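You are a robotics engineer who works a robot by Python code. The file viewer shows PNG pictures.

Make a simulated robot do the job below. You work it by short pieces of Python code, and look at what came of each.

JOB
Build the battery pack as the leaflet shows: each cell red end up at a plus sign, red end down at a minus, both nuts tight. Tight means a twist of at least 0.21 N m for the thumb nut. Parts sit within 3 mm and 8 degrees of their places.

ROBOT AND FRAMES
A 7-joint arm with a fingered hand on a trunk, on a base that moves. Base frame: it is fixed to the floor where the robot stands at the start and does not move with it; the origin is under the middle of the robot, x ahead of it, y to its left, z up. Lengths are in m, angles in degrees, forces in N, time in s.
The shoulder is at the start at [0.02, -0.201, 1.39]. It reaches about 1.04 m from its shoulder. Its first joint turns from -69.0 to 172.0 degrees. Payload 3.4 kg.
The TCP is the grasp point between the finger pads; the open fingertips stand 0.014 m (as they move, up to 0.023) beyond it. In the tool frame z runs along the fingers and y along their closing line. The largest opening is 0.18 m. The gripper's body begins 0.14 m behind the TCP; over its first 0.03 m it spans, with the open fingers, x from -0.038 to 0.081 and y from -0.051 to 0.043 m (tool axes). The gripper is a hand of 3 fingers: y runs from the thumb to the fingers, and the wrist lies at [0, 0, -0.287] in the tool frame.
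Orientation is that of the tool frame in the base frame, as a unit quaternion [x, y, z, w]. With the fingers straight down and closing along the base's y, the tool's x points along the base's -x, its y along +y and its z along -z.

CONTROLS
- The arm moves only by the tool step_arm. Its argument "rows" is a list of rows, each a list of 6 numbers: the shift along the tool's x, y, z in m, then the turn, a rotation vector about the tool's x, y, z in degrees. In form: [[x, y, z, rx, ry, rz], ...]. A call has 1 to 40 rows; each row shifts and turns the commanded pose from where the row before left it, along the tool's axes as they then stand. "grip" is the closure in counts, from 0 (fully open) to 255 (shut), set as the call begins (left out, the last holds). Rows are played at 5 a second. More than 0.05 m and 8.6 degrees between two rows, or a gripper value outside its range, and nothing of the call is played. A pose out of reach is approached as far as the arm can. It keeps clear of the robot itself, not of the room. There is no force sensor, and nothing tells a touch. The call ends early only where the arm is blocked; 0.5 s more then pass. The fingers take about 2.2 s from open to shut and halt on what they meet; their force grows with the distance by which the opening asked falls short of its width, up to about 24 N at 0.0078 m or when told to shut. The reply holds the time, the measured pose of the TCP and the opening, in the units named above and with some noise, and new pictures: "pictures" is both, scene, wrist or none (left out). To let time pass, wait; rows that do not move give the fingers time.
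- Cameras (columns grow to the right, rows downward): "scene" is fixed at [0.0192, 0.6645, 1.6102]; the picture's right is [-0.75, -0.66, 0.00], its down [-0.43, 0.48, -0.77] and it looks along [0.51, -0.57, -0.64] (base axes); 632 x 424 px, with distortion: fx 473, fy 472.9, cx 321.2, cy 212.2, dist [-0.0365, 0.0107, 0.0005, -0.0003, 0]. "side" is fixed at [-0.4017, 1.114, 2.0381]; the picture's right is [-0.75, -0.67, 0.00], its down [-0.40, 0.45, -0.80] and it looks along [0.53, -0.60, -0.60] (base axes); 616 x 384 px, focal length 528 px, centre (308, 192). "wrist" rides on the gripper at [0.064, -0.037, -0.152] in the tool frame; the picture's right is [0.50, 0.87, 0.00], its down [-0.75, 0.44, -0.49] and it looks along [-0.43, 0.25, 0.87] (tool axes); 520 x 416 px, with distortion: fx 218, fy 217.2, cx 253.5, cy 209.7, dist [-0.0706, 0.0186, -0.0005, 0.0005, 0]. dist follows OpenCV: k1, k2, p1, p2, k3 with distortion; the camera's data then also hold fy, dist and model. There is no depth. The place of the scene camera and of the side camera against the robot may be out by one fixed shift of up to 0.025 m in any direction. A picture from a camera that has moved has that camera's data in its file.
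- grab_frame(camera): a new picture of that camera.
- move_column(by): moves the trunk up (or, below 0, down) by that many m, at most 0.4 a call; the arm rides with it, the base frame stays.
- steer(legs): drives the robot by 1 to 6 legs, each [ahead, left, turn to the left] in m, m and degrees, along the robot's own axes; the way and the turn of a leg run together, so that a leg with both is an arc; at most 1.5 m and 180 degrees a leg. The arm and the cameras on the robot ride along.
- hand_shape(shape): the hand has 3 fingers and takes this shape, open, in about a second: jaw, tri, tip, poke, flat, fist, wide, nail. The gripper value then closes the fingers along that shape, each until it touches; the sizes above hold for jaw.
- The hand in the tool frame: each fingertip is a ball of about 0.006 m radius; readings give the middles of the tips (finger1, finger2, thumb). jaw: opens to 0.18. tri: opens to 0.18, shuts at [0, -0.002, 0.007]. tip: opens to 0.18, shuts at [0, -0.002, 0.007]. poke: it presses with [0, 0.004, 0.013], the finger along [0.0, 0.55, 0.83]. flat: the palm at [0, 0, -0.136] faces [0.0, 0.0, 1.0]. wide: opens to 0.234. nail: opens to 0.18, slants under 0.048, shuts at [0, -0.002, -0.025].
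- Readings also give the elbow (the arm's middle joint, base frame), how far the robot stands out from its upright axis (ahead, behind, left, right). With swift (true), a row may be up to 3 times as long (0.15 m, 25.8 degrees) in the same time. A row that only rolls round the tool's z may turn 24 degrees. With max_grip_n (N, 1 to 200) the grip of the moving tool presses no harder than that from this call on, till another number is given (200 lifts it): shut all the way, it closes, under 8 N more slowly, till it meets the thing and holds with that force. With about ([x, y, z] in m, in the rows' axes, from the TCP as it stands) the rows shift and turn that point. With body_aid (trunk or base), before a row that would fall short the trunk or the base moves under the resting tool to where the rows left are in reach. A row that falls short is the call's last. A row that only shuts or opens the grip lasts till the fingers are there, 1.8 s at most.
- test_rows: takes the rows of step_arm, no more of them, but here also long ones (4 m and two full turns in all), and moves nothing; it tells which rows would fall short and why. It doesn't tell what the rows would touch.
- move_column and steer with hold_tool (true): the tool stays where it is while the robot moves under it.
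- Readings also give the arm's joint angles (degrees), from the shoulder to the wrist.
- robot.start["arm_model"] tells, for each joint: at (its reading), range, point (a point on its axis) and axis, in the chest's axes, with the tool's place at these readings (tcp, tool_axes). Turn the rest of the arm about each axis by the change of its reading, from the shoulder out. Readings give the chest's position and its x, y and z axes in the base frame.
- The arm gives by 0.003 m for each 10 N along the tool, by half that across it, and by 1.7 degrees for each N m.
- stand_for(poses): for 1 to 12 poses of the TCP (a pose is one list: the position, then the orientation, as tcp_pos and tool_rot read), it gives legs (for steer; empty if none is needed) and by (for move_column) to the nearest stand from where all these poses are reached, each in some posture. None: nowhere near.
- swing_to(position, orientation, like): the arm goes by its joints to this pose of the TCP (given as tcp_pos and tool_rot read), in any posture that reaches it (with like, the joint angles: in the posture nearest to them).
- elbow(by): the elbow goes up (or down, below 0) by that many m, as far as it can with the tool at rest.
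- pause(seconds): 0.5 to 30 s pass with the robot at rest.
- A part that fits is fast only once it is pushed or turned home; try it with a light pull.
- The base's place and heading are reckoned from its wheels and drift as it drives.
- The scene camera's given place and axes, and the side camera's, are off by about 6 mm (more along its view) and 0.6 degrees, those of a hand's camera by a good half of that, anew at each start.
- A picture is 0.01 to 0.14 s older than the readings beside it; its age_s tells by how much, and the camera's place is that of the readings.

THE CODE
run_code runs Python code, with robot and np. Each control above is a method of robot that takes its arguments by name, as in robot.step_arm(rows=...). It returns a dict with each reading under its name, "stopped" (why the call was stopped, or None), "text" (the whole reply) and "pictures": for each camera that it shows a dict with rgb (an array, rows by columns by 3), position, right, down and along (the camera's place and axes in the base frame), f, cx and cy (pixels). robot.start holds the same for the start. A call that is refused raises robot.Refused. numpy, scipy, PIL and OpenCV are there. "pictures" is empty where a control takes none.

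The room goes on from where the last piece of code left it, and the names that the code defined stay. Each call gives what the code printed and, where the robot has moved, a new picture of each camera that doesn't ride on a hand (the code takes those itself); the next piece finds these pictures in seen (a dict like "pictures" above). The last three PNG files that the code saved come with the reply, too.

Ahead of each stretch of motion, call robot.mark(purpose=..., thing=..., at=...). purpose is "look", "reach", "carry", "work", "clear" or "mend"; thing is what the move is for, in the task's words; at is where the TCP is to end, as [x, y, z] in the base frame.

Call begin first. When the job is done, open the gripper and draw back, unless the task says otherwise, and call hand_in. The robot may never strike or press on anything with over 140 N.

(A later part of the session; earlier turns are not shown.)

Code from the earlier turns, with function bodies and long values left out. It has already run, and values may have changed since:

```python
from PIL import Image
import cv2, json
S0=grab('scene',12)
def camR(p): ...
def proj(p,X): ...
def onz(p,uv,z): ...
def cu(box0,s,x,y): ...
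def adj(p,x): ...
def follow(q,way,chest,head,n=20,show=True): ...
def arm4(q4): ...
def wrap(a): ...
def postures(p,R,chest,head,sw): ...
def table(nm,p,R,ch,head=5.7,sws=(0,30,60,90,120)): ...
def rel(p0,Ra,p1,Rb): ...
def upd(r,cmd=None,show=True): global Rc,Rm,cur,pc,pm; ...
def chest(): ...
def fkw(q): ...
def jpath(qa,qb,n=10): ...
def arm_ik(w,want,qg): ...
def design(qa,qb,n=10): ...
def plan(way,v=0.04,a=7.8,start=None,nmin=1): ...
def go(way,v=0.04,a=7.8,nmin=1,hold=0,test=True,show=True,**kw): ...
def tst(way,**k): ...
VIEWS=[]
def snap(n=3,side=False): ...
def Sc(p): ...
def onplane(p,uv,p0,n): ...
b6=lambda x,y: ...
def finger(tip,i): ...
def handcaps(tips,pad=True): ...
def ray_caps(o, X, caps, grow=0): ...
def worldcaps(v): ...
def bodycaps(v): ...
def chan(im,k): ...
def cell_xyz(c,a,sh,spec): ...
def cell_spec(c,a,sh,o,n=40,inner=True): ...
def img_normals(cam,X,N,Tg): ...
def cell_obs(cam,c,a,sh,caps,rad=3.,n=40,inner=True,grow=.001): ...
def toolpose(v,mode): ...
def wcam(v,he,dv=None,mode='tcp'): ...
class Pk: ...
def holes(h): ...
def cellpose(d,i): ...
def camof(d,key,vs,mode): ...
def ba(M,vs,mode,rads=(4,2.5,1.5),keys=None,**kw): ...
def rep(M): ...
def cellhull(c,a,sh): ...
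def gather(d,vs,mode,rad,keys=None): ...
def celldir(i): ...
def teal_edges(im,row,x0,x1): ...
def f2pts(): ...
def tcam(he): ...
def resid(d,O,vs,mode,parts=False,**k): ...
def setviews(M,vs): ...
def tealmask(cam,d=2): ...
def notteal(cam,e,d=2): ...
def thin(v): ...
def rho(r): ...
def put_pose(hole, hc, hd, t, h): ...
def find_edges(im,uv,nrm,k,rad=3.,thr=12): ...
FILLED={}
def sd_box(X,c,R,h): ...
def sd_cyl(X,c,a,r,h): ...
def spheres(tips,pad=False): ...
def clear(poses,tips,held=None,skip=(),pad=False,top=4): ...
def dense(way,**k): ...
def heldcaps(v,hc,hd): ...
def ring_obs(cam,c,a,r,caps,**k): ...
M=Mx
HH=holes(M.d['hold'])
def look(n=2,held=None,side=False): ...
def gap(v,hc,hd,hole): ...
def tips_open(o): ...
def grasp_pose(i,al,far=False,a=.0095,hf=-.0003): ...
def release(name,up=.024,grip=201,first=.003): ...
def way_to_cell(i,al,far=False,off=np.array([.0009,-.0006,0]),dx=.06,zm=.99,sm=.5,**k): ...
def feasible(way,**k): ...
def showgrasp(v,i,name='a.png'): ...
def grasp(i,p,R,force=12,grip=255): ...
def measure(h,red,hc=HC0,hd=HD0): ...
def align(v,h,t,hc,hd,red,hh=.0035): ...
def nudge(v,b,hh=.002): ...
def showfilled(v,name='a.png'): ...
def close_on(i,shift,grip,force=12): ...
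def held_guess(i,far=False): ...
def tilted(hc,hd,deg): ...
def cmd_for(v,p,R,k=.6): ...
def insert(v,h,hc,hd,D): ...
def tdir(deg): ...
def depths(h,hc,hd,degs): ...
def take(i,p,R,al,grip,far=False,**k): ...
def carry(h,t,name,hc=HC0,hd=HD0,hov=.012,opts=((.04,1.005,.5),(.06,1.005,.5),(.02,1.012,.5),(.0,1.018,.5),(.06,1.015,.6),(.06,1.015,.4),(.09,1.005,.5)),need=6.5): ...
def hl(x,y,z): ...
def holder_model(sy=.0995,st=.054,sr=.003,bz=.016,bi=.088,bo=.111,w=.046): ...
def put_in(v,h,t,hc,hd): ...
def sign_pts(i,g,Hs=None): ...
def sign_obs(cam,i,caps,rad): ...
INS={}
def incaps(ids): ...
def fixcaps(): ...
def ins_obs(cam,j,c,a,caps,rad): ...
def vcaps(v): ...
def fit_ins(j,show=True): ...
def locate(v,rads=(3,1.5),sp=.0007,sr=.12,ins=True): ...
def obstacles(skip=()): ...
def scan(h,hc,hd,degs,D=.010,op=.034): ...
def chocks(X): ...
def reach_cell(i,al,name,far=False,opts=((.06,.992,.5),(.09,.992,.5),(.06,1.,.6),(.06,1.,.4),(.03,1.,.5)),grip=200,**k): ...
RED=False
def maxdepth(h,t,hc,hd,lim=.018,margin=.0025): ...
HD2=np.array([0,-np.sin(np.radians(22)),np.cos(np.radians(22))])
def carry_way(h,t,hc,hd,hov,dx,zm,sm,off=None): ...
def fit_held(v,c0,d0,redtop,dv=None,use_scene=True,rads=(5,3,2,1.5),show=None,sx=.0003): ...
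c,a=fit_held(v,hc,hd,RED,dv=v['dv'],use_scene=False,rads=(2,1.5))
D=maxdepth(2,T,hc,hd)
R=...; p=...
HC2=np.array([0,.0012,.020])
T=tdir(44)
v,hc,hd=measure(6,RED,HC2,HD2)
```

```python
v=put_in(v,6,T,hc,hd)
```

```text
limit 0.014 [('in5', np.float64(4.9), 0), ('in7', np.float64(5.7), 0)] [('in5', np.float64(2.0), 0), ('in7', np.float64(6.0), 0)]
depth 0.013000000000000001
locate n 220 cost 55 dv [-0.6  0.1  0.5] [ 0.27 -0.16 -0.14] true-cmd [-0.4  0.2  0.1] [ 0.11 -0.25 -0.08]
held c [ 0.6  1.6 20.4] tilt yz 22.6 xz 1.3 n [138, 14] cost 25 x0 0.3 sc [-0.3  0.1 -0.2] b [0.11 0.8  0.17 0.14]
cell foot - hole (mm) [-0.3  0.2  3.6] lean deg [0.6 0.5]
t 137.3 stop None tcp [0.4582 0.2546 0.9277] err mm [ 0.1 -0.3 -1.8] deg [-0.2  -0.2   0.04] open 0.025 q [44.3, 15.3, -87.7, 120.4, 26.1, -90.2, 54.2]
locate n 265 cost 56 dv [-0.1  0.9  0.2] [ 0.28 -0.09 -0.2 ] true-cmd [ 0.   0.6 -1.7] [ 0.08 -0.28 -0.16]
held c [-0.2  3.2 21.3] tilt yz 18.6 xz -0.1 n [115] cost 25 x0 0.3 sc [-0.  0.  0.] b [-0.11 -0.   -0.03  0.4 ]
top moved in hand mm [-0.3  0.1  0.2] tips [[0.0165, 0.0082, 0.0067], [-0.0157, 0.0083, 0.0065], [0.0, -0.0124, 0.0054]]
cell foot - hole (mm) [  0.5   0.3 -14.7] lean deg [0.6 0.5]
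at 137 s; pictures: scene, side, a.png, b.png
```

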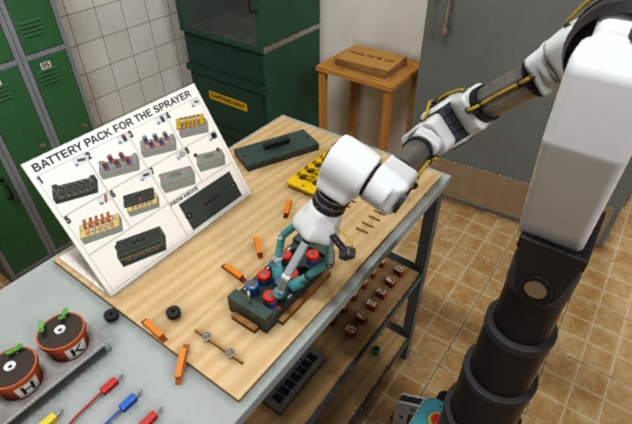

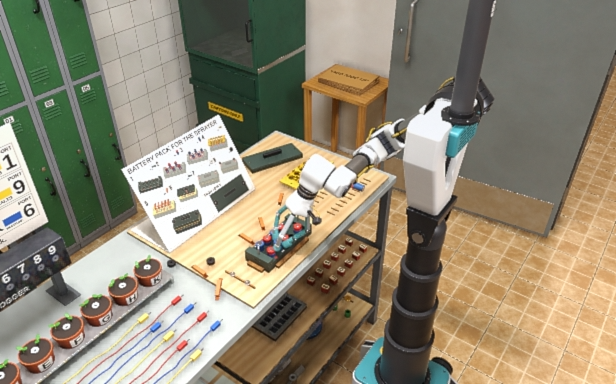

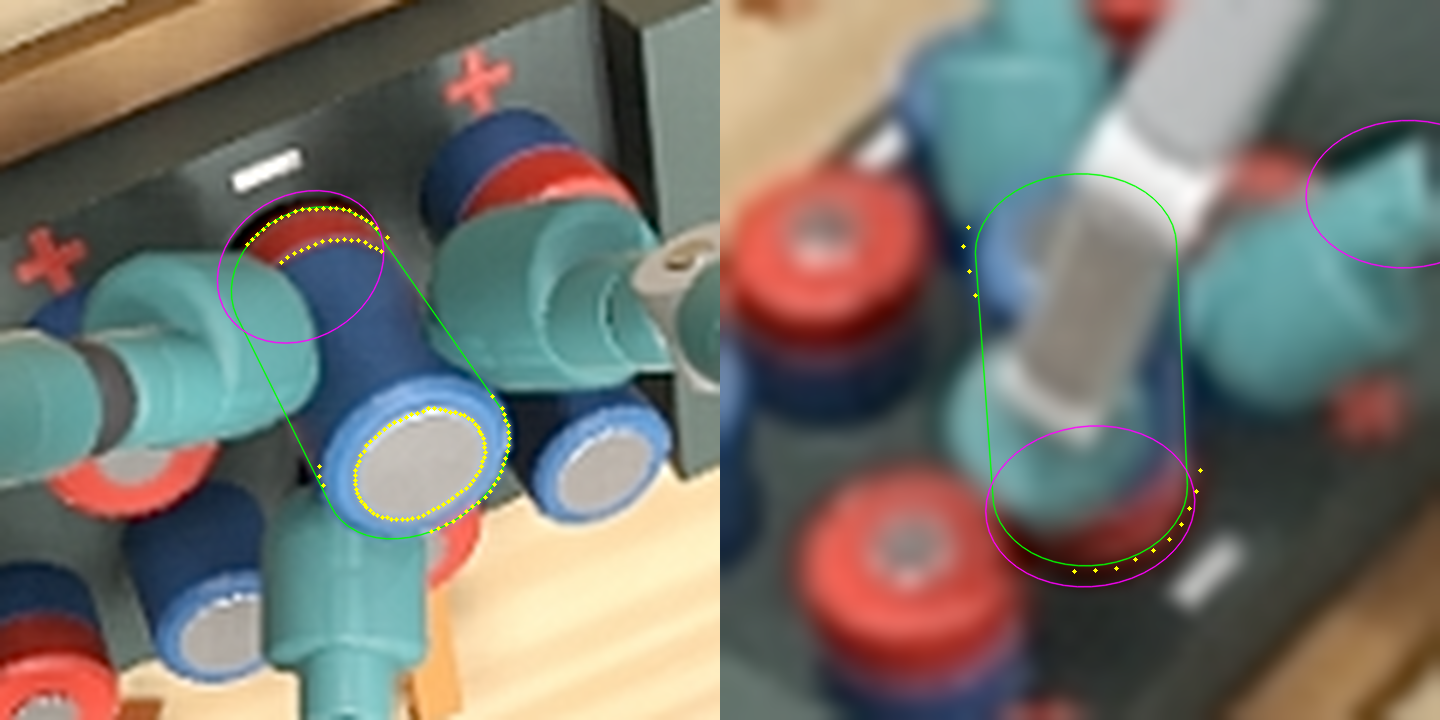

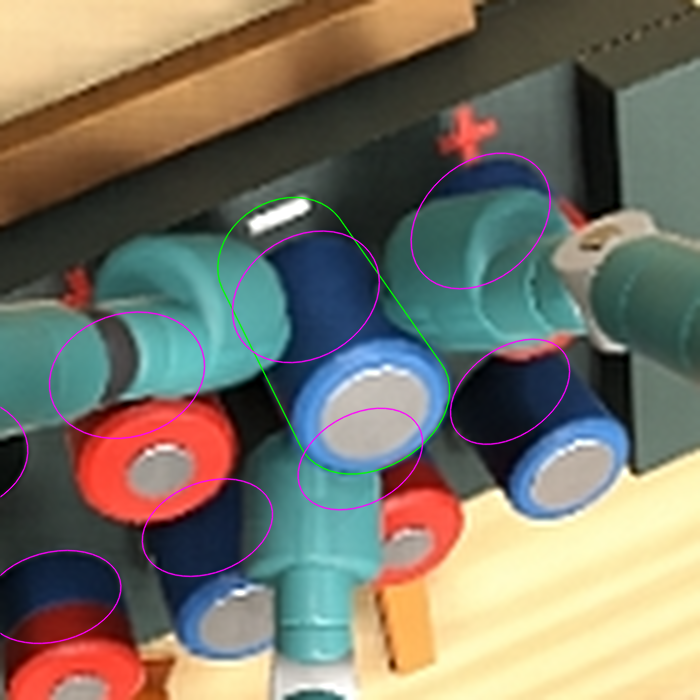

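```python
release('eighth cell',grip=205); FILLED[6]='-'
v=look(); locate(v,ins=False)
for j in FILLED: fit_ins(j)
locate(v); showfilled(v,'c.png')
assert abs(INS[6][0][2]-HH[6][2]-.002)<.002
v,p,R=reach_cell(8,28,'ninth cell (red end down)',hf=-.0008,opts=((.06,.995,.5),(.09,.992,.5),(.09,.992,.6),(.12,.992,.5),(.12,.992,.65))); showgrasp(v,8)
```

```text
t 138.9 stop None tcp [0.459  0.2537 0.9549] err mm [ 0.9 -1.2  1.4] deg [-0.2  -0.2   0.04] open 0.0359 q [45.6, 14.8, -85.9, 122.7, 28.3, -93.4, 54.4]
locate n 20 cost 6 dv [-0.8  1.3 -1.1] [0.09 0.05 0.  ] true-cmd [0.1 0.1 0.2] [-0.11 -0.15  0.04]
cell in 1 + views 24 n 1152 cost 232 off mm [-0.4 -0.1 -0. ] lean [-0.3 -0.2]
cell in 3 + views 22 n 1142 cost 288 off mm [-0.3  0.8  0.1] lean [ 0.  -0.1]
cell in 7 + views 19 n 908 cost 210 off mm [-0.2  0.   0.1] lean [-0.6 -0.2]
cell in 9 + views 7 n 306 cost 93 off mm [-0.9  0.4  0.3] lean [ 0.2 -0.1]
cell in 5 + views 11 n 394 cost 129 off mm [-0.7  0.1  0.2] lean [ 0.2 -0.4]
cell in 0 - views 9 n 371 cost 130 off mm [-0.2  0.3  2. ] lean [ 0.3 -0. ]
cell in 2 - views 5 n 210 cost 54 off mm [-0.7  0.5  1.7] lean [ 0.2 -0.2]
cell in 6 - views 1 n 64 cost 4 off mm [-0.3  0.5  2.4] lean [-0. -0.]
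locate n 324 cost 29 dv [-0.8  1.2 -1.2] [ 0.14 -0.01 -0.01] true-cmd [ 0.1 -0.   0.2] [-0.06 -0.21  0.03]
[('stud-1', np.float64(20.8), 18), ('cell8', np.float64(21.4), 52)]
t 143.7 stop None tcp [ 0.4655 -0.1889  0.9151] err mm [ 1.2 -0.2 -0.2] deg [-0.07 -0.61  0.  ] open 0.0397 q [38.6, 72.8, -122.9, 122.9, -58.0, -74.2, -49.6]
locate n 182 cost 32 dv [-0.1  0.8  0.2] [-0.04  0.04 -0.09] true-cmd [1.1 0.6 0. ] [-0.11 -0.57 -0.09]
final clear [('table', np.float64(2.2), 3), ('cell8', np.float64(3.4), 2), ('chocks', np.float64(4.7), 3), ('cell4', np.float64(70.4), 3)]
at 144 s; pictures: scene, side, c.png, a.png
```

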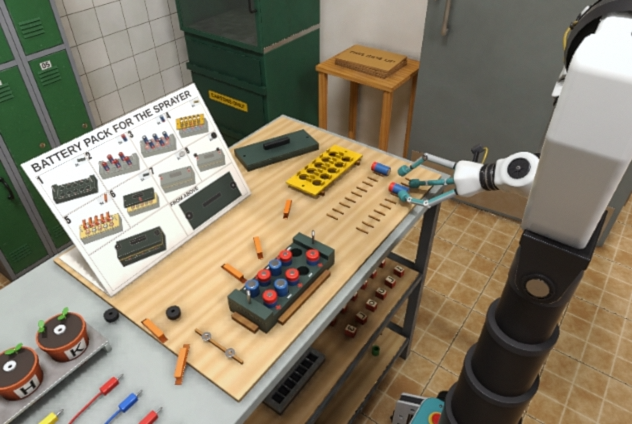

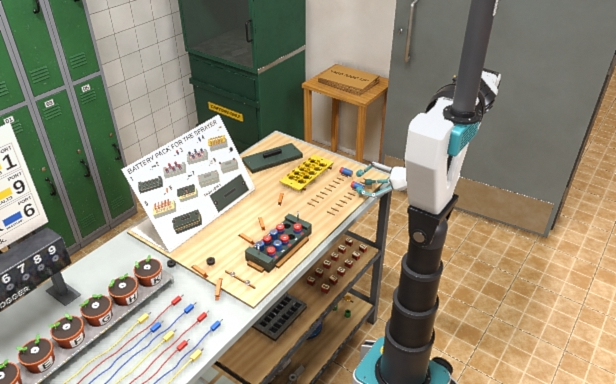

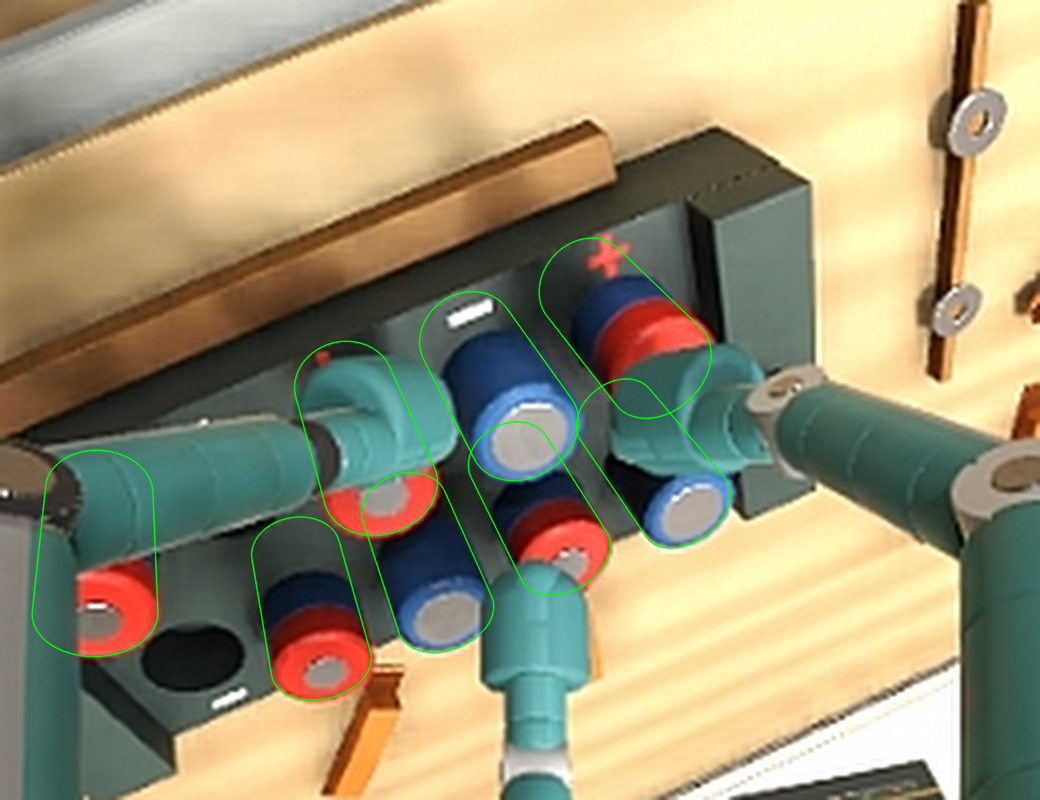

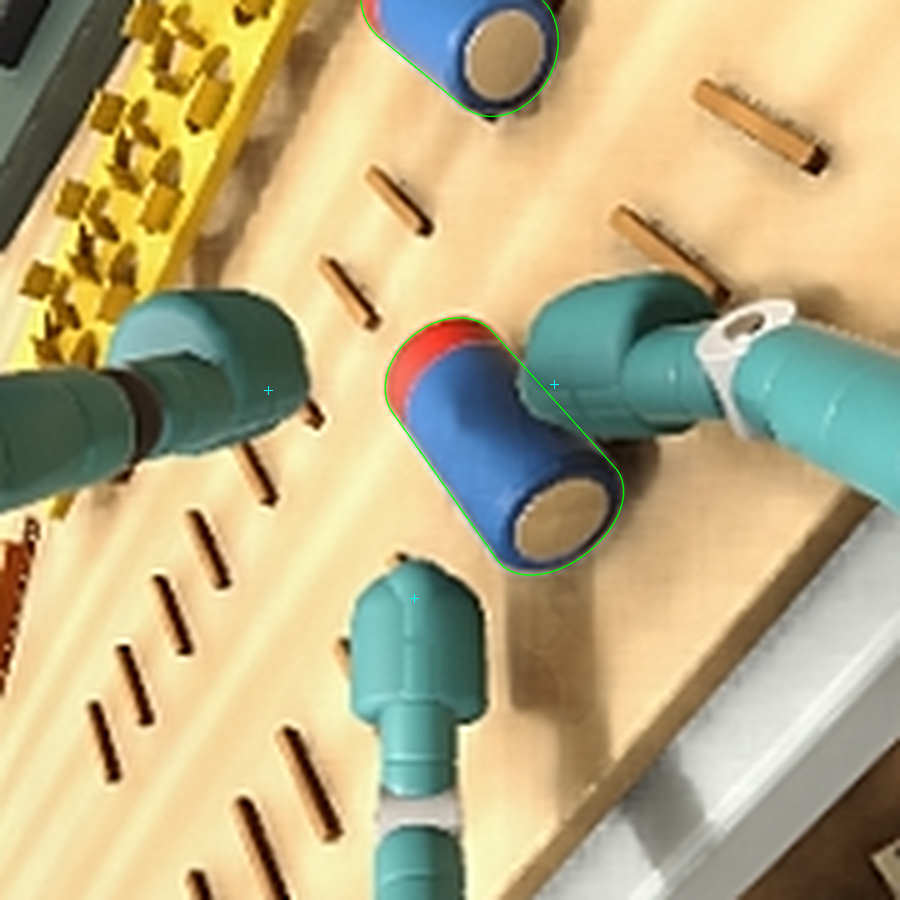

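```python
take(8,p,R,28,237,hf=-.0008)
T=tdir(44)
carry(8,T,'ninth cell to a minus hole',HC2,HD2,hov=.016,opts=((.04,1.008,.5),(.06,1.008,.5),(.02,1.015,.5),(.04,1.018,.5),(.09,1.008,.5),(.09,1.015,.4)),need=5)
v,hc,hd=measure(8,RED,HC2,HD2)
```

```text
locate n 177 cost 32 dv [-0.4  1.5 -0.5] [-0.05  0.07  0.02] true-cmd [0.3 0.5 1.2] [ 0.04 -0.4   0.03]
off target mm [-0.4  0.1  1.3]
t 145.7 stop None tcp [ 0.4726 -0.1888  0.8958] err mm [ 2.1 -0.2  1.5] deg [ 0.09 -0.47  0.  ] open 0.0262 q [38.2, 71.0, -122.2, 119.6, -57.2, -72.9, -47.8]
tips [[0.0161, 0.0068, 0.0054], [-0.0171, 0.008, 0.0058], [-0.0004, -0.0134, 0.0048]]
(0.04, 1.008, 0.5) would fall short: row 15, 16, 17, 18, 19, 20, 21 (row 15: the arm would meet the robot's body; short by 0.015 m and 4.0 degrees; another posture of the arm reaches the last pose; with body_aid the robot looks for a place from which the rows are in reach) [('stud-1', np.float64(7.3), 40), ('in9', np.float64(8.9), 58), ('in7', np.float64(9.3), 60), ('holder', np.float64(16.3), 60)]
(0.06, 1.008, 0.5) every row is in reach [('stud-1', np.float64(6.8), 41), ('in9', np.float64(8.9), 58), ('in7', np.float64(9.3), 60), ('holder', np.float64(16.3), 60)]
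(0.02, 1.015, 0.5) would fall short: row 8, 18, 19 (row 8: joint 4 at its end (1 is at the shoulder); short by 0.028 m and 8.0 degrees; another posture of the arm reaches the last pose; with body_aid the robot looks for a place from which the rows are in reach) [('in9', np.float64(8.9), 58), ('in7', np.float64(9.3), 60), ('stud-1', np.float64(13.8), 40), ('holder', np.float64(16.3), 60)]
(0.04, 1.018, 0.5) would fall short: row 15, 16, 17, 18, 19, 20, 21 (row 15: the arm would meet the robot's body; short by 0.029 m and 8.0 degrees; another posture of the arm reaches the last pose; with body_aid the robot looks for a place from which the rows are in reach) [('in9', np.float64(8.9), 58), ('in7', np.float64(9.3), 60), ('stud-1', np.float64(13.9), 40), ('holder', np.float64(16.3), 60)]
(0.09, 1.008, 0.5) every row is in reach [('stud-1', np.float64(8.4), 42), ('in9', np.float64(8.9), 58), ('in7', np.float64(9.3), 60), ('holder', np.float64(16.3), 60)]
[('in9', np.float64(8.9), 58), ('in7', np.float64(9.3), 60), ('stud-1', np.float64(13.8), 39), ('holder', np.float64(16.3), 60)]
t 151.0 stop None tcp [0.4659 0.1867 0.9581] err mm [ 1.4 -1.2 -0.8] deg [-0.14 -0.7   0.31] open 0.0258 q [39.3, 23.4, -77.8, 130.0, 28.9, -94.8, 46.2]
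tips [[0.0169, 0.0076, 0.0061], [-0.0156, 0.0081, 0.0061], [-0.0003, -0.0117, 0.0053]]
locate n 264 cost 32 dv [-0.5  1.2  0.8] [ 0.05  0.01 -0.09] true-cmd [ 0.9 -0.  -0. ] [-0.09 -0.7   0.22]
held c [ 0.3  0.7 20.9] tilt yz 21.2 xz 1.2 n [140] cost 32 x0 0.1 sc [ 0. -0.  0.] b [ 0.   -0.    0.08  0.22]
held c [ 0.2  0.7 21.1] tilt yz 21.3 xz 1.2 n [139, 19] cost 35 x0 0.1 sc [-0.2  0.  -0.1] b [0.01 0.62 0.1  0.23]
cell foot - hole (mm) [ 0.6  0.6 15.2] lean deg [0.2 1.2]
at 151 s; pictures: scene, side, a.png
```

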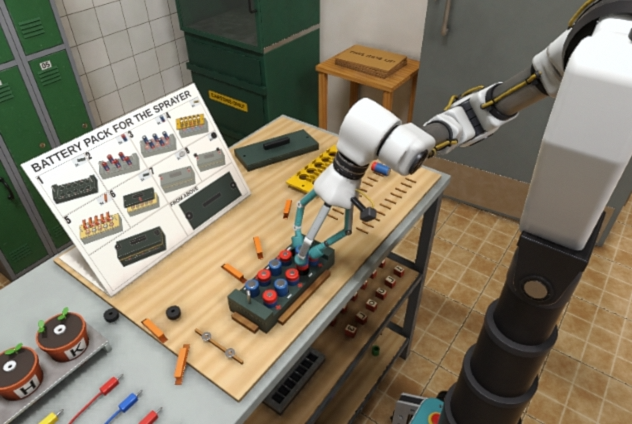

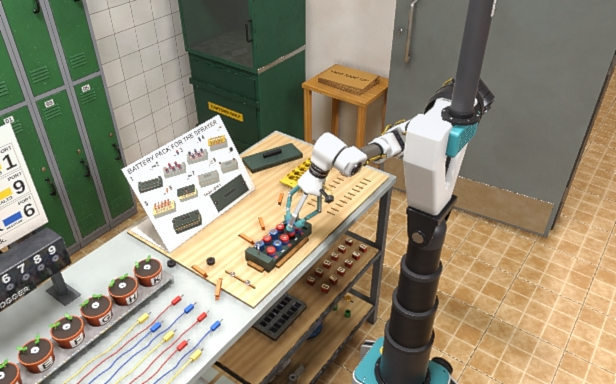

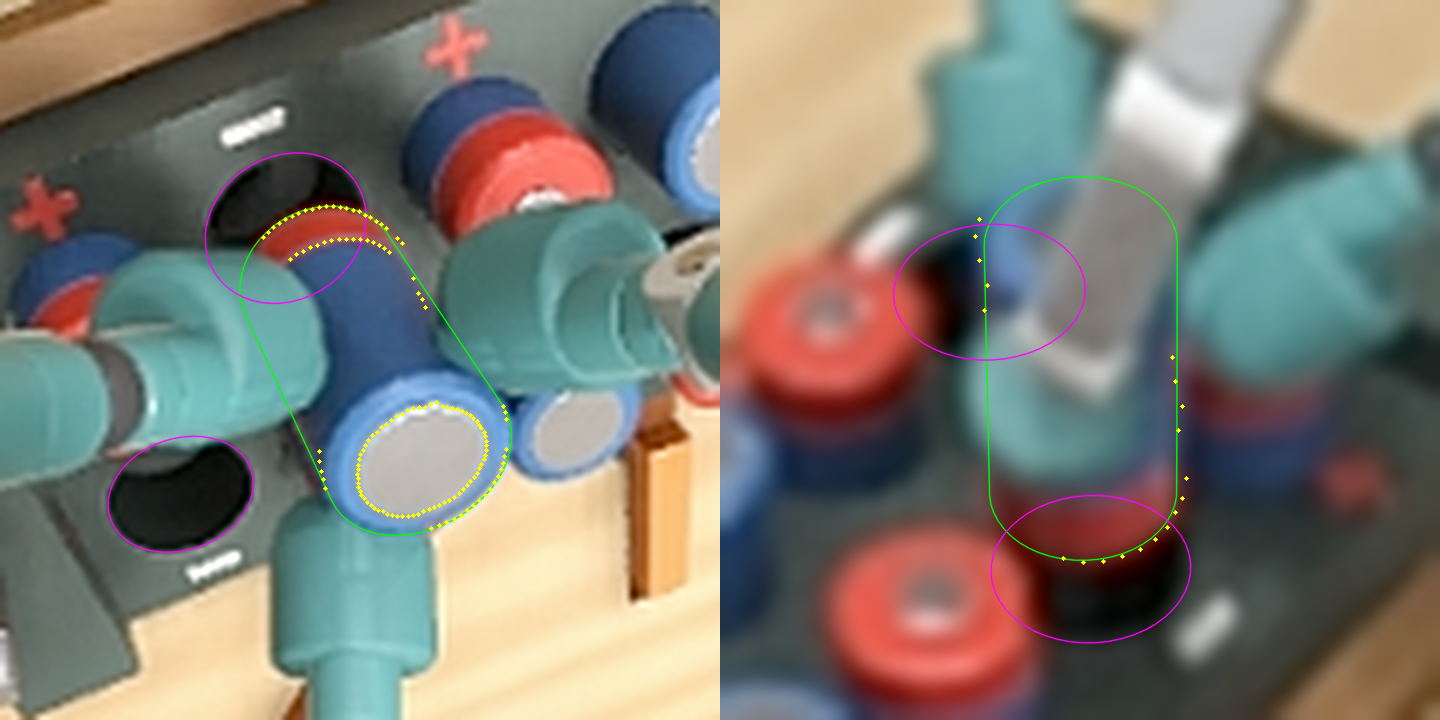

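```python
v=put_in(v,8,T,hc,hd)
assert abs(v['pt'][2]-v['pc'][2])<.003
release('ninth cell',grip=205); FILLED[8]='-'
v=look(); locate(v); fit_ins(8); showfilled(v,'c.png')
assert abs(INS[8][0][2]-HH[8][2]-.002)<.002
v,p,R=reach_cell(4,28,'tenth cell (red end down)',hf=-.0008,opts=((.03,.997,.5),(.06,.995,.5),(.09,.992,.5),(.09,.992,.6))); showgrasp(v,4)
```

```text
limit 0.012 [('in7', np.float64(4.2), 0), ('in9', np.float64(6.0), 0)] [('in7', np.float64(2.2), 0), ('in9', np.float64(6.1), 0)]
depth 0.011
locate n 261 cost 31 dv [0.3 0.2 0.7] [-0.08 -0.01  0.02] true-cmd [0.1 0.7 0.5] [-0.05 -0.7  -0.  ]
held c [ 0.2  0.8 21.1] tilt yz 21.2 xz 1.1 n [139, 14] cost 29 x0 0.1 sc [-0.2  0.2 -0.3] b [0.06 0.73 0.12 0.21]
cell foot - hole (mm) [0.  0.7 4.1] lean deg [0.4 0.1]
t 153.5 stop None tcp [0.4656 0.187  0.9314] err mm [ 1.3 -0.4 -0.9] deg [ 0.02 -0.71  0.08] open 0.0255 q [37.8, 23.1, -79.6, 127.1, 26.1, -93.1, 46.2]
locate n 275 cost 30 dv [-0.8  0.2  1. ] [-0.07  0.01  0.01] true-cmd [ 0.5 -0.3  0.1] [-0.04 -0.7   0.09]
held c [ 0.5  0.9 19.7] tilt yz 20.4 xz 0.5 n [112] cost 10 x0 0.5 sc [ 0. -0. -0.] b [-0.03 -0.   -0.02  0.08]
top moved in hand mm [ 0.5 -0.3 -1.6] tips [[0.0169, 0.0076, 0.0061], [-0.0156, 0.0081, 0.0061], [-0.0003, -0.0117, 0.0053]]
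cell foot - hole (mm) [  0.3  -1.  -11.4] lean deg [0.4 0.1]
t 154.9 stop None tcp [0.4651 0.1875 0.9562] err mm [ 0.8  0.1 -0.1] deg [ 0.03 -0.69 -0.03] open 0.035 q [39.1, 22.5, -78.1, 129.4, 28.2, -96.3, 46.9]
locate n 308 cost 31 dv [-0.6 -0.2 -0.6] [-0.05  0.02  0.02] true-cmd [ 0.2 -0.2 -0.7] [-0.02 -0.66 -0.01]
cell in 8 - views 1 n 66 cost 4 off mm [-0.1 -0.3  1.9] lean [-0. -0.]
[('cell4', np.float64(21.4), 52), ('stud-1', np.float64(26.6), 13)]
t 159.5 stop None tcp [ 0.5532 -0.2363  0.9166] err mm [-0.6 -0.8  1.3] deg [-0.07 -0.61  0.  ] open 0.0378 q [52.6, 77.0, -124.9, 116.0, -53.6, -59.1, -44.4]
locate n 99 cost 15 dv [ 0.2  0.  -0.4] [-0.    0.03 -0.  ] true-cmd [-0.4 -0.8  0.9] [-0.07 -0.58  0.  ]
final clear [('table', np.float64(2.2), 3), ('cell4', np.float64(3.4), 2), ('chocks', np.float64(4.7), 3), ('plate', np.float64(66.5), 3)]
at 159 s; pictures: scene, side, b.png, c.png, a.png
```

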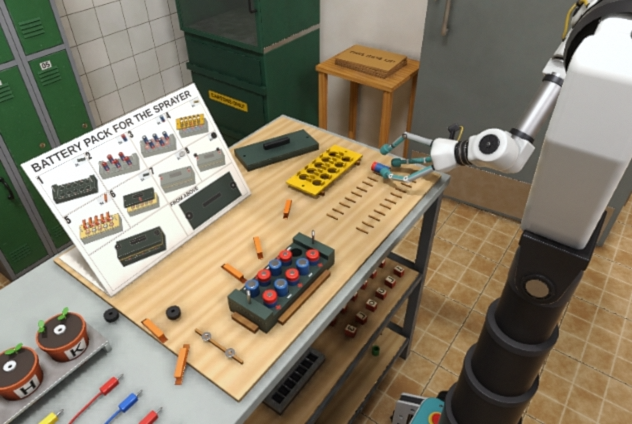

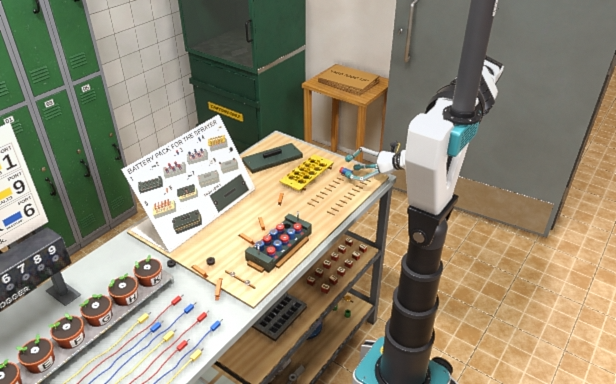

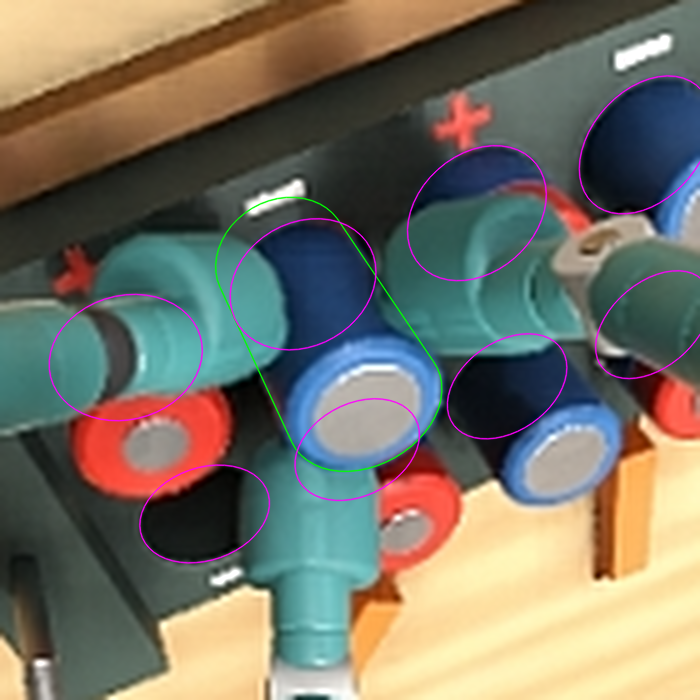

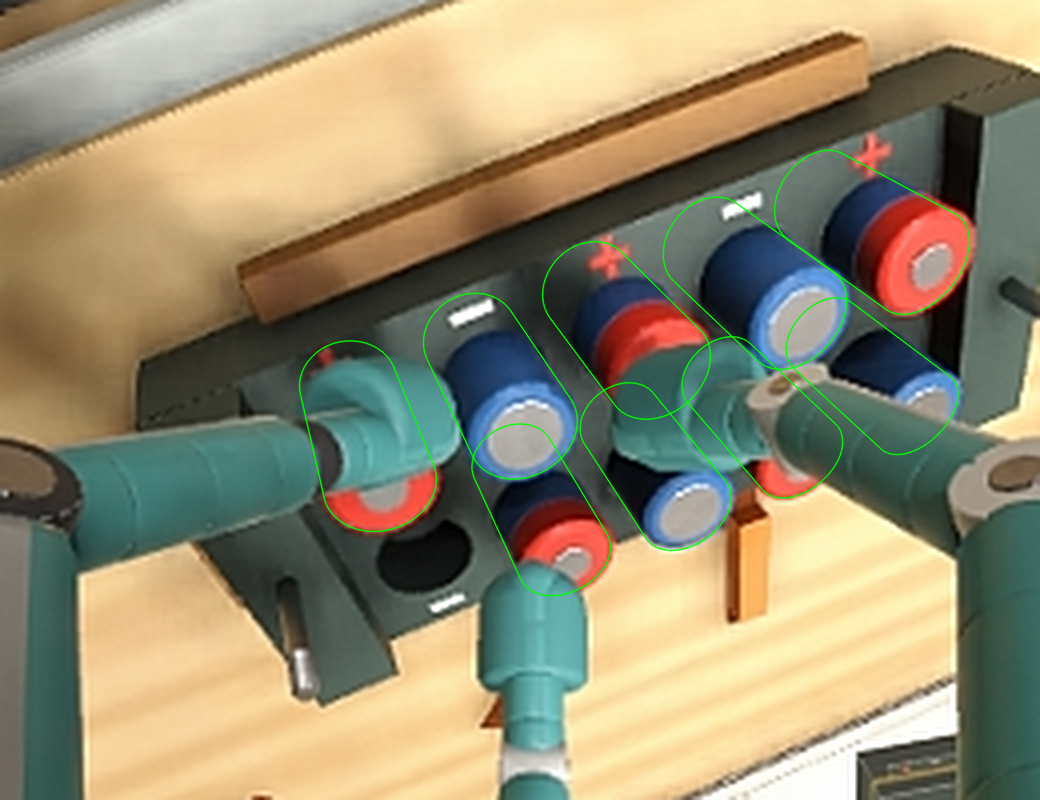

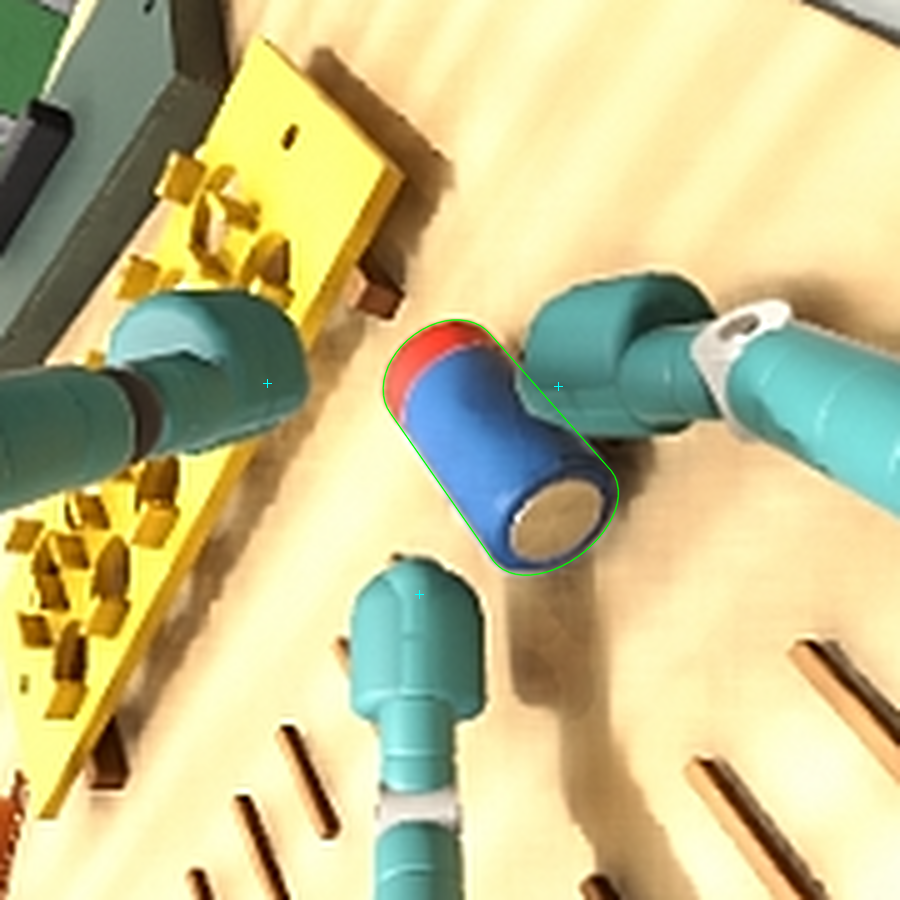

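```python
take(4,p,R,28,237,hf=-.0008)
T=tdir(221)
carry(4,T,'tenth cell to the last minus hole',HC2,HD2,hov=.016,opts=((.02,1.008,.5),(.04,1.008,.5),(.02,1.015,.5),(.06,1.012,.5),(.04,1.018,.5)),need=5)
v,hc,hd=measure(4,RED,HC2,HD2)
```

```text
locate n 92 cost 12 dv [-0.7  1.2  0.3] [0.01 0.   0.02] true-cmd [0.6 0.  1. ] [-0.24 -0.49  0.05]
off target mm [0.8 0.4 0.5]
t 162.5 stop None tcp [ 0.561  -0.2352  0.8958] err mm [ 1.2 -0.3  1.4] deg [-0.03 -0.48 -0.03] open 0.0256 q [51.5, 74.2, -124.4, 112.6, -53.1, -59.1, -42.9]
tips [[0.0166, 0.0053, 0.0057], [-0.0163, 0.0073, 0.0062], [0.0008, -0.0126, 0.0031]]
[('block-1', np.float64(6.7), 45), ('in3', np.float64(9.7), 42), ('holder', np.float64(16.0), 45), ('in9', np.float64(17.3), 45)]
t 166.7 stop None tcp [0.5218 0.1689 0.9589] err mm [-0.1 -0.9  0.3] deg [-0.08 -0.59  0.1 ] open 0.0259 q [80.5, 4.1, -100.4, 85.7, 95.3, -94.7, -137.8]
tips [[0.0158, 0.0067, 0.0064], [-0.0157, 0.0074, 0.0061], [0.0008, -0.0126, 0.0031]]
locate n 206 cost 46 dv [1.  0.3 1.1] [0.07 0.18 0.02] true-cmd [ 0.9 -0.6  1.4] [-0.01 -0.41  0.12]
held c [ 0.2  0.7 20.6] tilt yz 22.2 xz 0.8 n [141] cost 19 x0 0.1 sc [ 0. -0. -0.] b [-0.02  0.    0.21  0.16]
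held c [-0.1  0.9 21.4] tilt yz 22.2 xz 0.9 n [139, 24] cost 28 x0 0.1 sc [-0.8 -0.3 -0.3] b [0.07 0.66 0.26 0.05]
cell foot - hole (mm) [-0.5 -1.8 16. ] lean deg [ 1.3 -0.5]
at 167 s; pictures: scene, side, a.png
```

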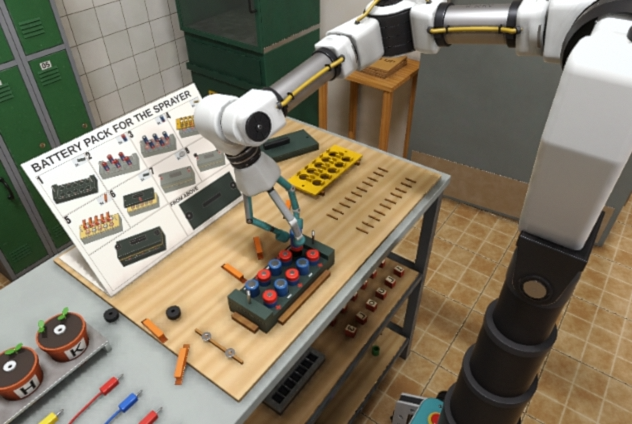

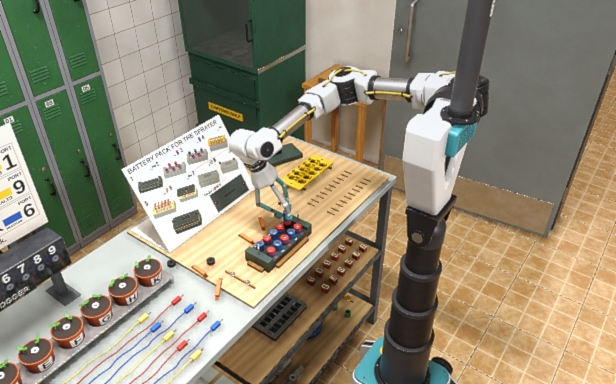

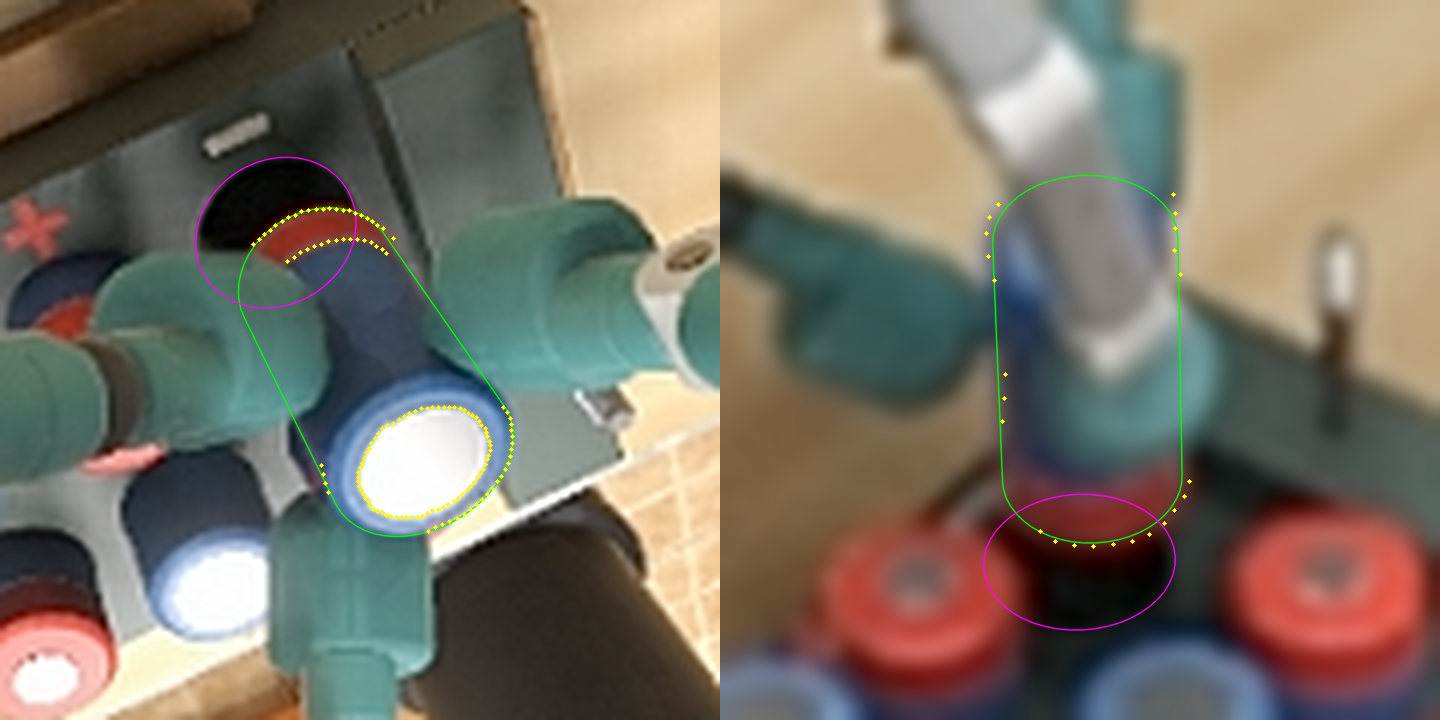

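```python
v=put_in(v,4,T,hc,hd)
assert abs(v['pt'][2]-v['pc'][2])<.003
release('tenth cell',grip=205); FILLED[4]='-'
v=look(); locate(v); fit_ins(4); showfilled(v,'c.png')
```

```text
depth 0.018000000000000002
locate n 253 cost 38 dv [0.7 0.8 0.4] [ 0.17  0.09 -0.03] true-cmd [2.2 0.  1.6] [ 0.1  -0.24  0.07]
held c [-0.1  0.9 21.4] tilt yz 22.4 xz 1.0 n [139, 20] cost 28 x0 0.1 sc [-0.7 -0.4 -0.2] b [0.05 0.83 0.32 0.07]
cell foot - hole (mm) [1.8 0.4 4.2] lean deg [0.2 0.2]
t 169.3 stop None tcp [0.5236 0.1693 0.9261] err mm [ 1.7 -1.1  1.7] deg [-0.07 -0.33  0.1 ] open 0.0259 q [78.1, 3.1, -102.1, 81.8, 94.6, -92.4, -140.2]
locate n 269 cost 54 dv [1.  0.6 0.2] [ 0.23  0.16 -0.03] true-cmd [ 2.6 -0.5  1.9] [ 0.16 -0.17  0.07]
held c [-0.2  1.  19.8] tilt yz 20.4 xz -0.9 n [99] cost 10 x0 0.0 sc [-0. -0. -0.] b [-0.04  0.    0.12  0.  ]
top moved in hand mm [ 0.7 -0.7 -2. ] tips [[0.0158, 0.0067, 0.0064], [-0.0157, 0.0074, 0.0061], [0.0008, -0.0126, 0.0031]]
cell foot - hole (mm) [  0.3  -0.5 -17.7] lean deg [0.1 0.2]
t 170.8 stop None tcp [0.5237 0.1694 0.9495] err mm [ 1.8 -1.   1.1] deg [-0.07 -0.33  0.1 ] open 0.0354 q [79.8, 3.9, -100.5, 83.8, 95.9, -94.1, -139.1]
locate n 283 cost 40 dv [0.5 0.7 0.4] [ 0.13  0.13 -0.01] true-cmd [ 2.3 -0.3  1.5] [ 0.06 -0.19  0.08]
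cell in 4 - views 1 n 65 cost 6 off mm [ 0.2 -0.5  2.6] lean [ 0.1 -0.1]
at 171 s; pictures: scene, side, a.png, b.png, c.png
```

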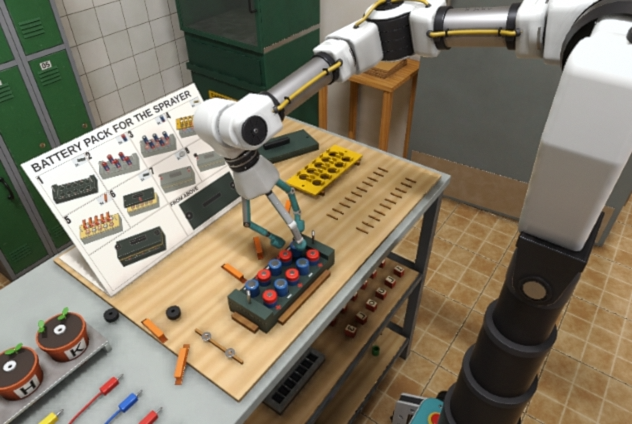

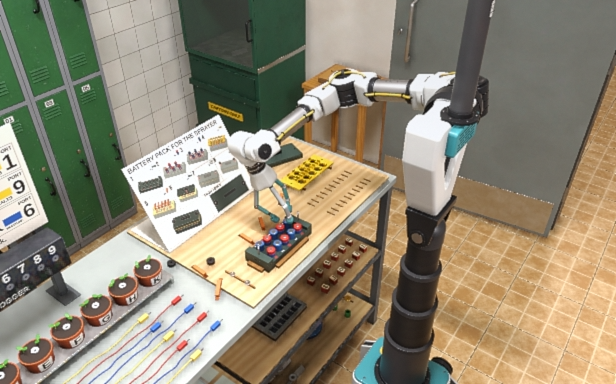

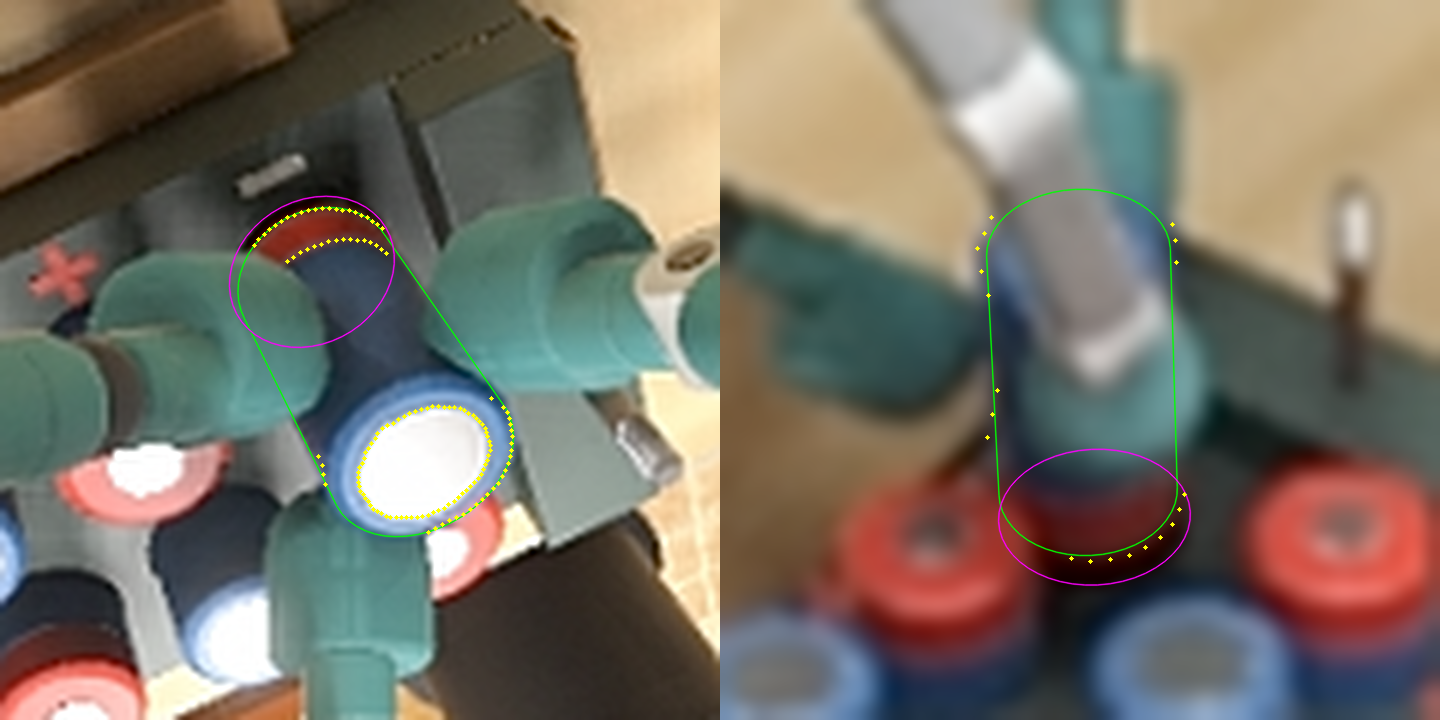

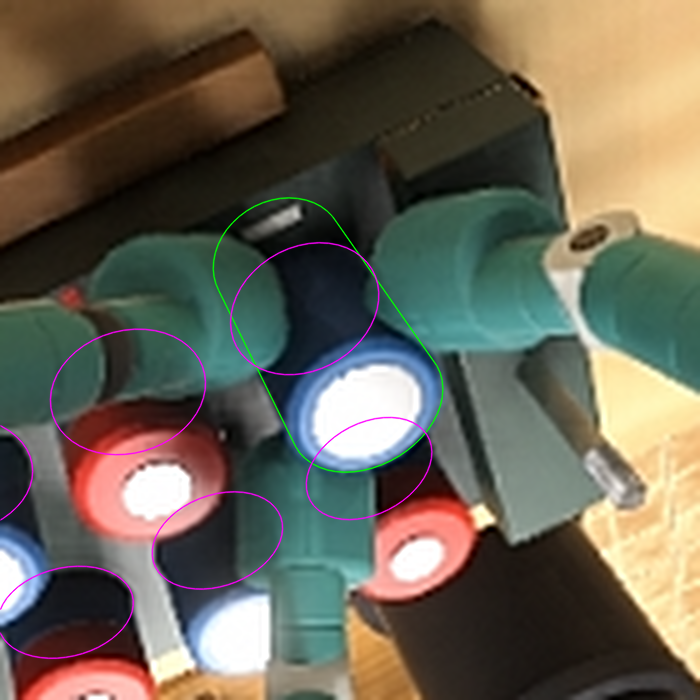

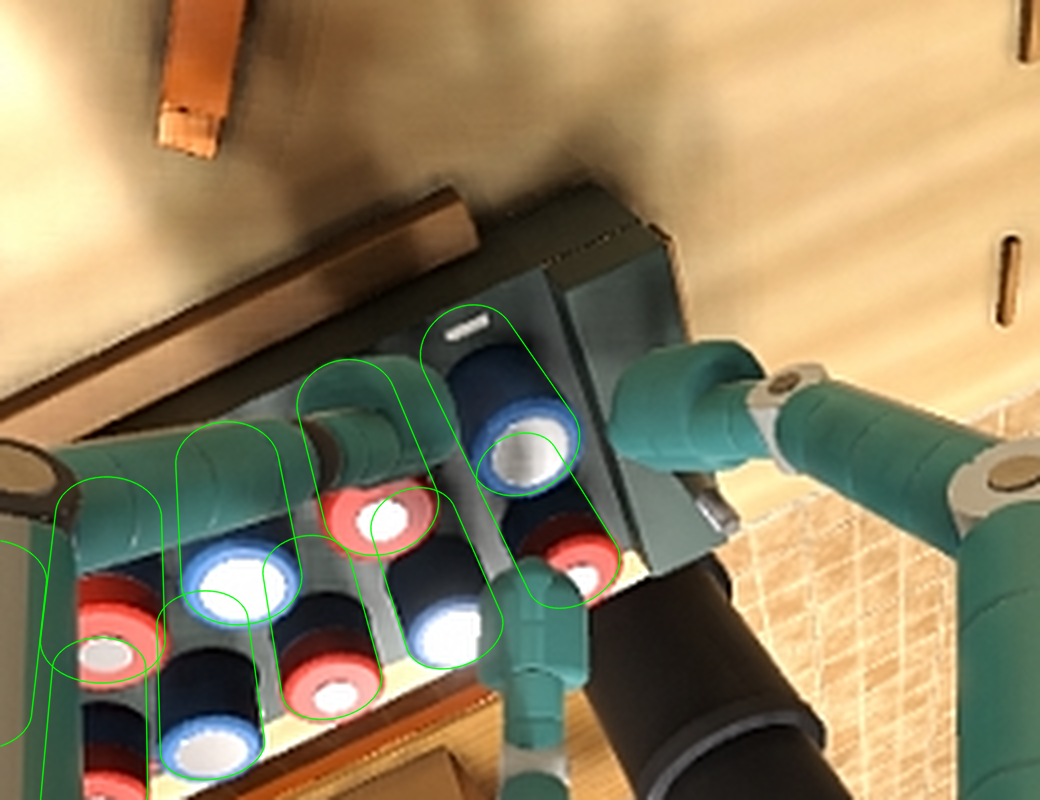

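```python
S=adj(S0,M.d['sc']); a5=lambda x,y:cu((10,70),5,x,y); ZT=M.d['cz'][0]-.0126
BL=onz(S,a5(505,1135),ZT+.002); BR=onz(S,a5(1208,622),ZT+.002); u=(BL-BR)/np.linalg.norm(BL-BR); print(BL,BR,ZT)
TL=onplane(S,a5(52,470),BL,u); TR=onplane(S,a5(920,65),BR,u); print(TL,TR)
def rect(cam,o,du,dv_,nu,nv):
    g=o+np.linspace(0,1,nu)[None,:,None]*du+np.linspace(0,1,nv)[:,None,None]*dv_; X=g.reshape(-1,3); uv=proj(cam,X)
    c=(X-cam['position'])@camR(cam).T; bad=(c[:,2]<.02)|(np.hypot(c[:,0],c[:,1])>1.7*c[:,2]); uv[bad]=-10
    return cv2.remap(cam['rgbf'].astype(np.float32),uv[:,0].reshape(nv,nu).astype(np.float32),uv[:,1].reshape(nv,nu).astype(np.float32),cv2.INTER_CUBIC),X,uv
acc=np.zeros((1000,1400,3)); wsum=np.zeros((1000,1400,1)); stack=[]
for x in VIEWS:
    if 'dv' not in x: continue
    cam=wcam(x,M.d['he'],x['dv']); im,X,uv=rect(cam,TL,TR-TL,BL-TL,350,250)
    ok=(uv[:,0]>3)&(uv[:,0]<516)&(uv[:,1]>3)&(uv[:,1]<412)&~ray_caps(cam['position'],X,vcaps(x),.003); ok=ok.reshape(250,350)
    du=np.linalg.norm(np.gradient(uv.reshape(250,350,2),axis=1),axis=2); dv_=np.linalg.norm(np.gradient(uv.reshape(250,350,2),axis=0),axis=2)
    sc=np.where(ok,np.minimum(np.minimum(du,dv_),3),0); stack.append((x,cam,sc))
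best=np.argmax([s for _,_,s in stack],0); out=np.zeros((1000,1400,3),np.float32); bb=cv2.resize(best.astype(np.uint8),(1400,1000),interpolation=cv2.INTER_NEAREST)
for k in np.unique(best):
    im,_,_=rect(stack[k][1],TL,TR-TL,BL-TL,1400,1000); out[bb==k]=im[bb==k]
Image.fromarray(np.clip(out,0,255).astype(np.uint8)).save('a.png')
im,_,_=rect(S,TL,TR-TL,BL-TL,1400,1000); Image.fromarray(np.clip(im,0,255).astype(np.uint8)).save('b.png')
```

```text
[0.7321 0.4859 0.8743] [0.7657 0.0673 0.8743] 0.8722565366978745
[0.8829 0.4981 1.1389] [0.917  0.0795 1.1378]
at 171 s; pictures: a.png, b.png
```

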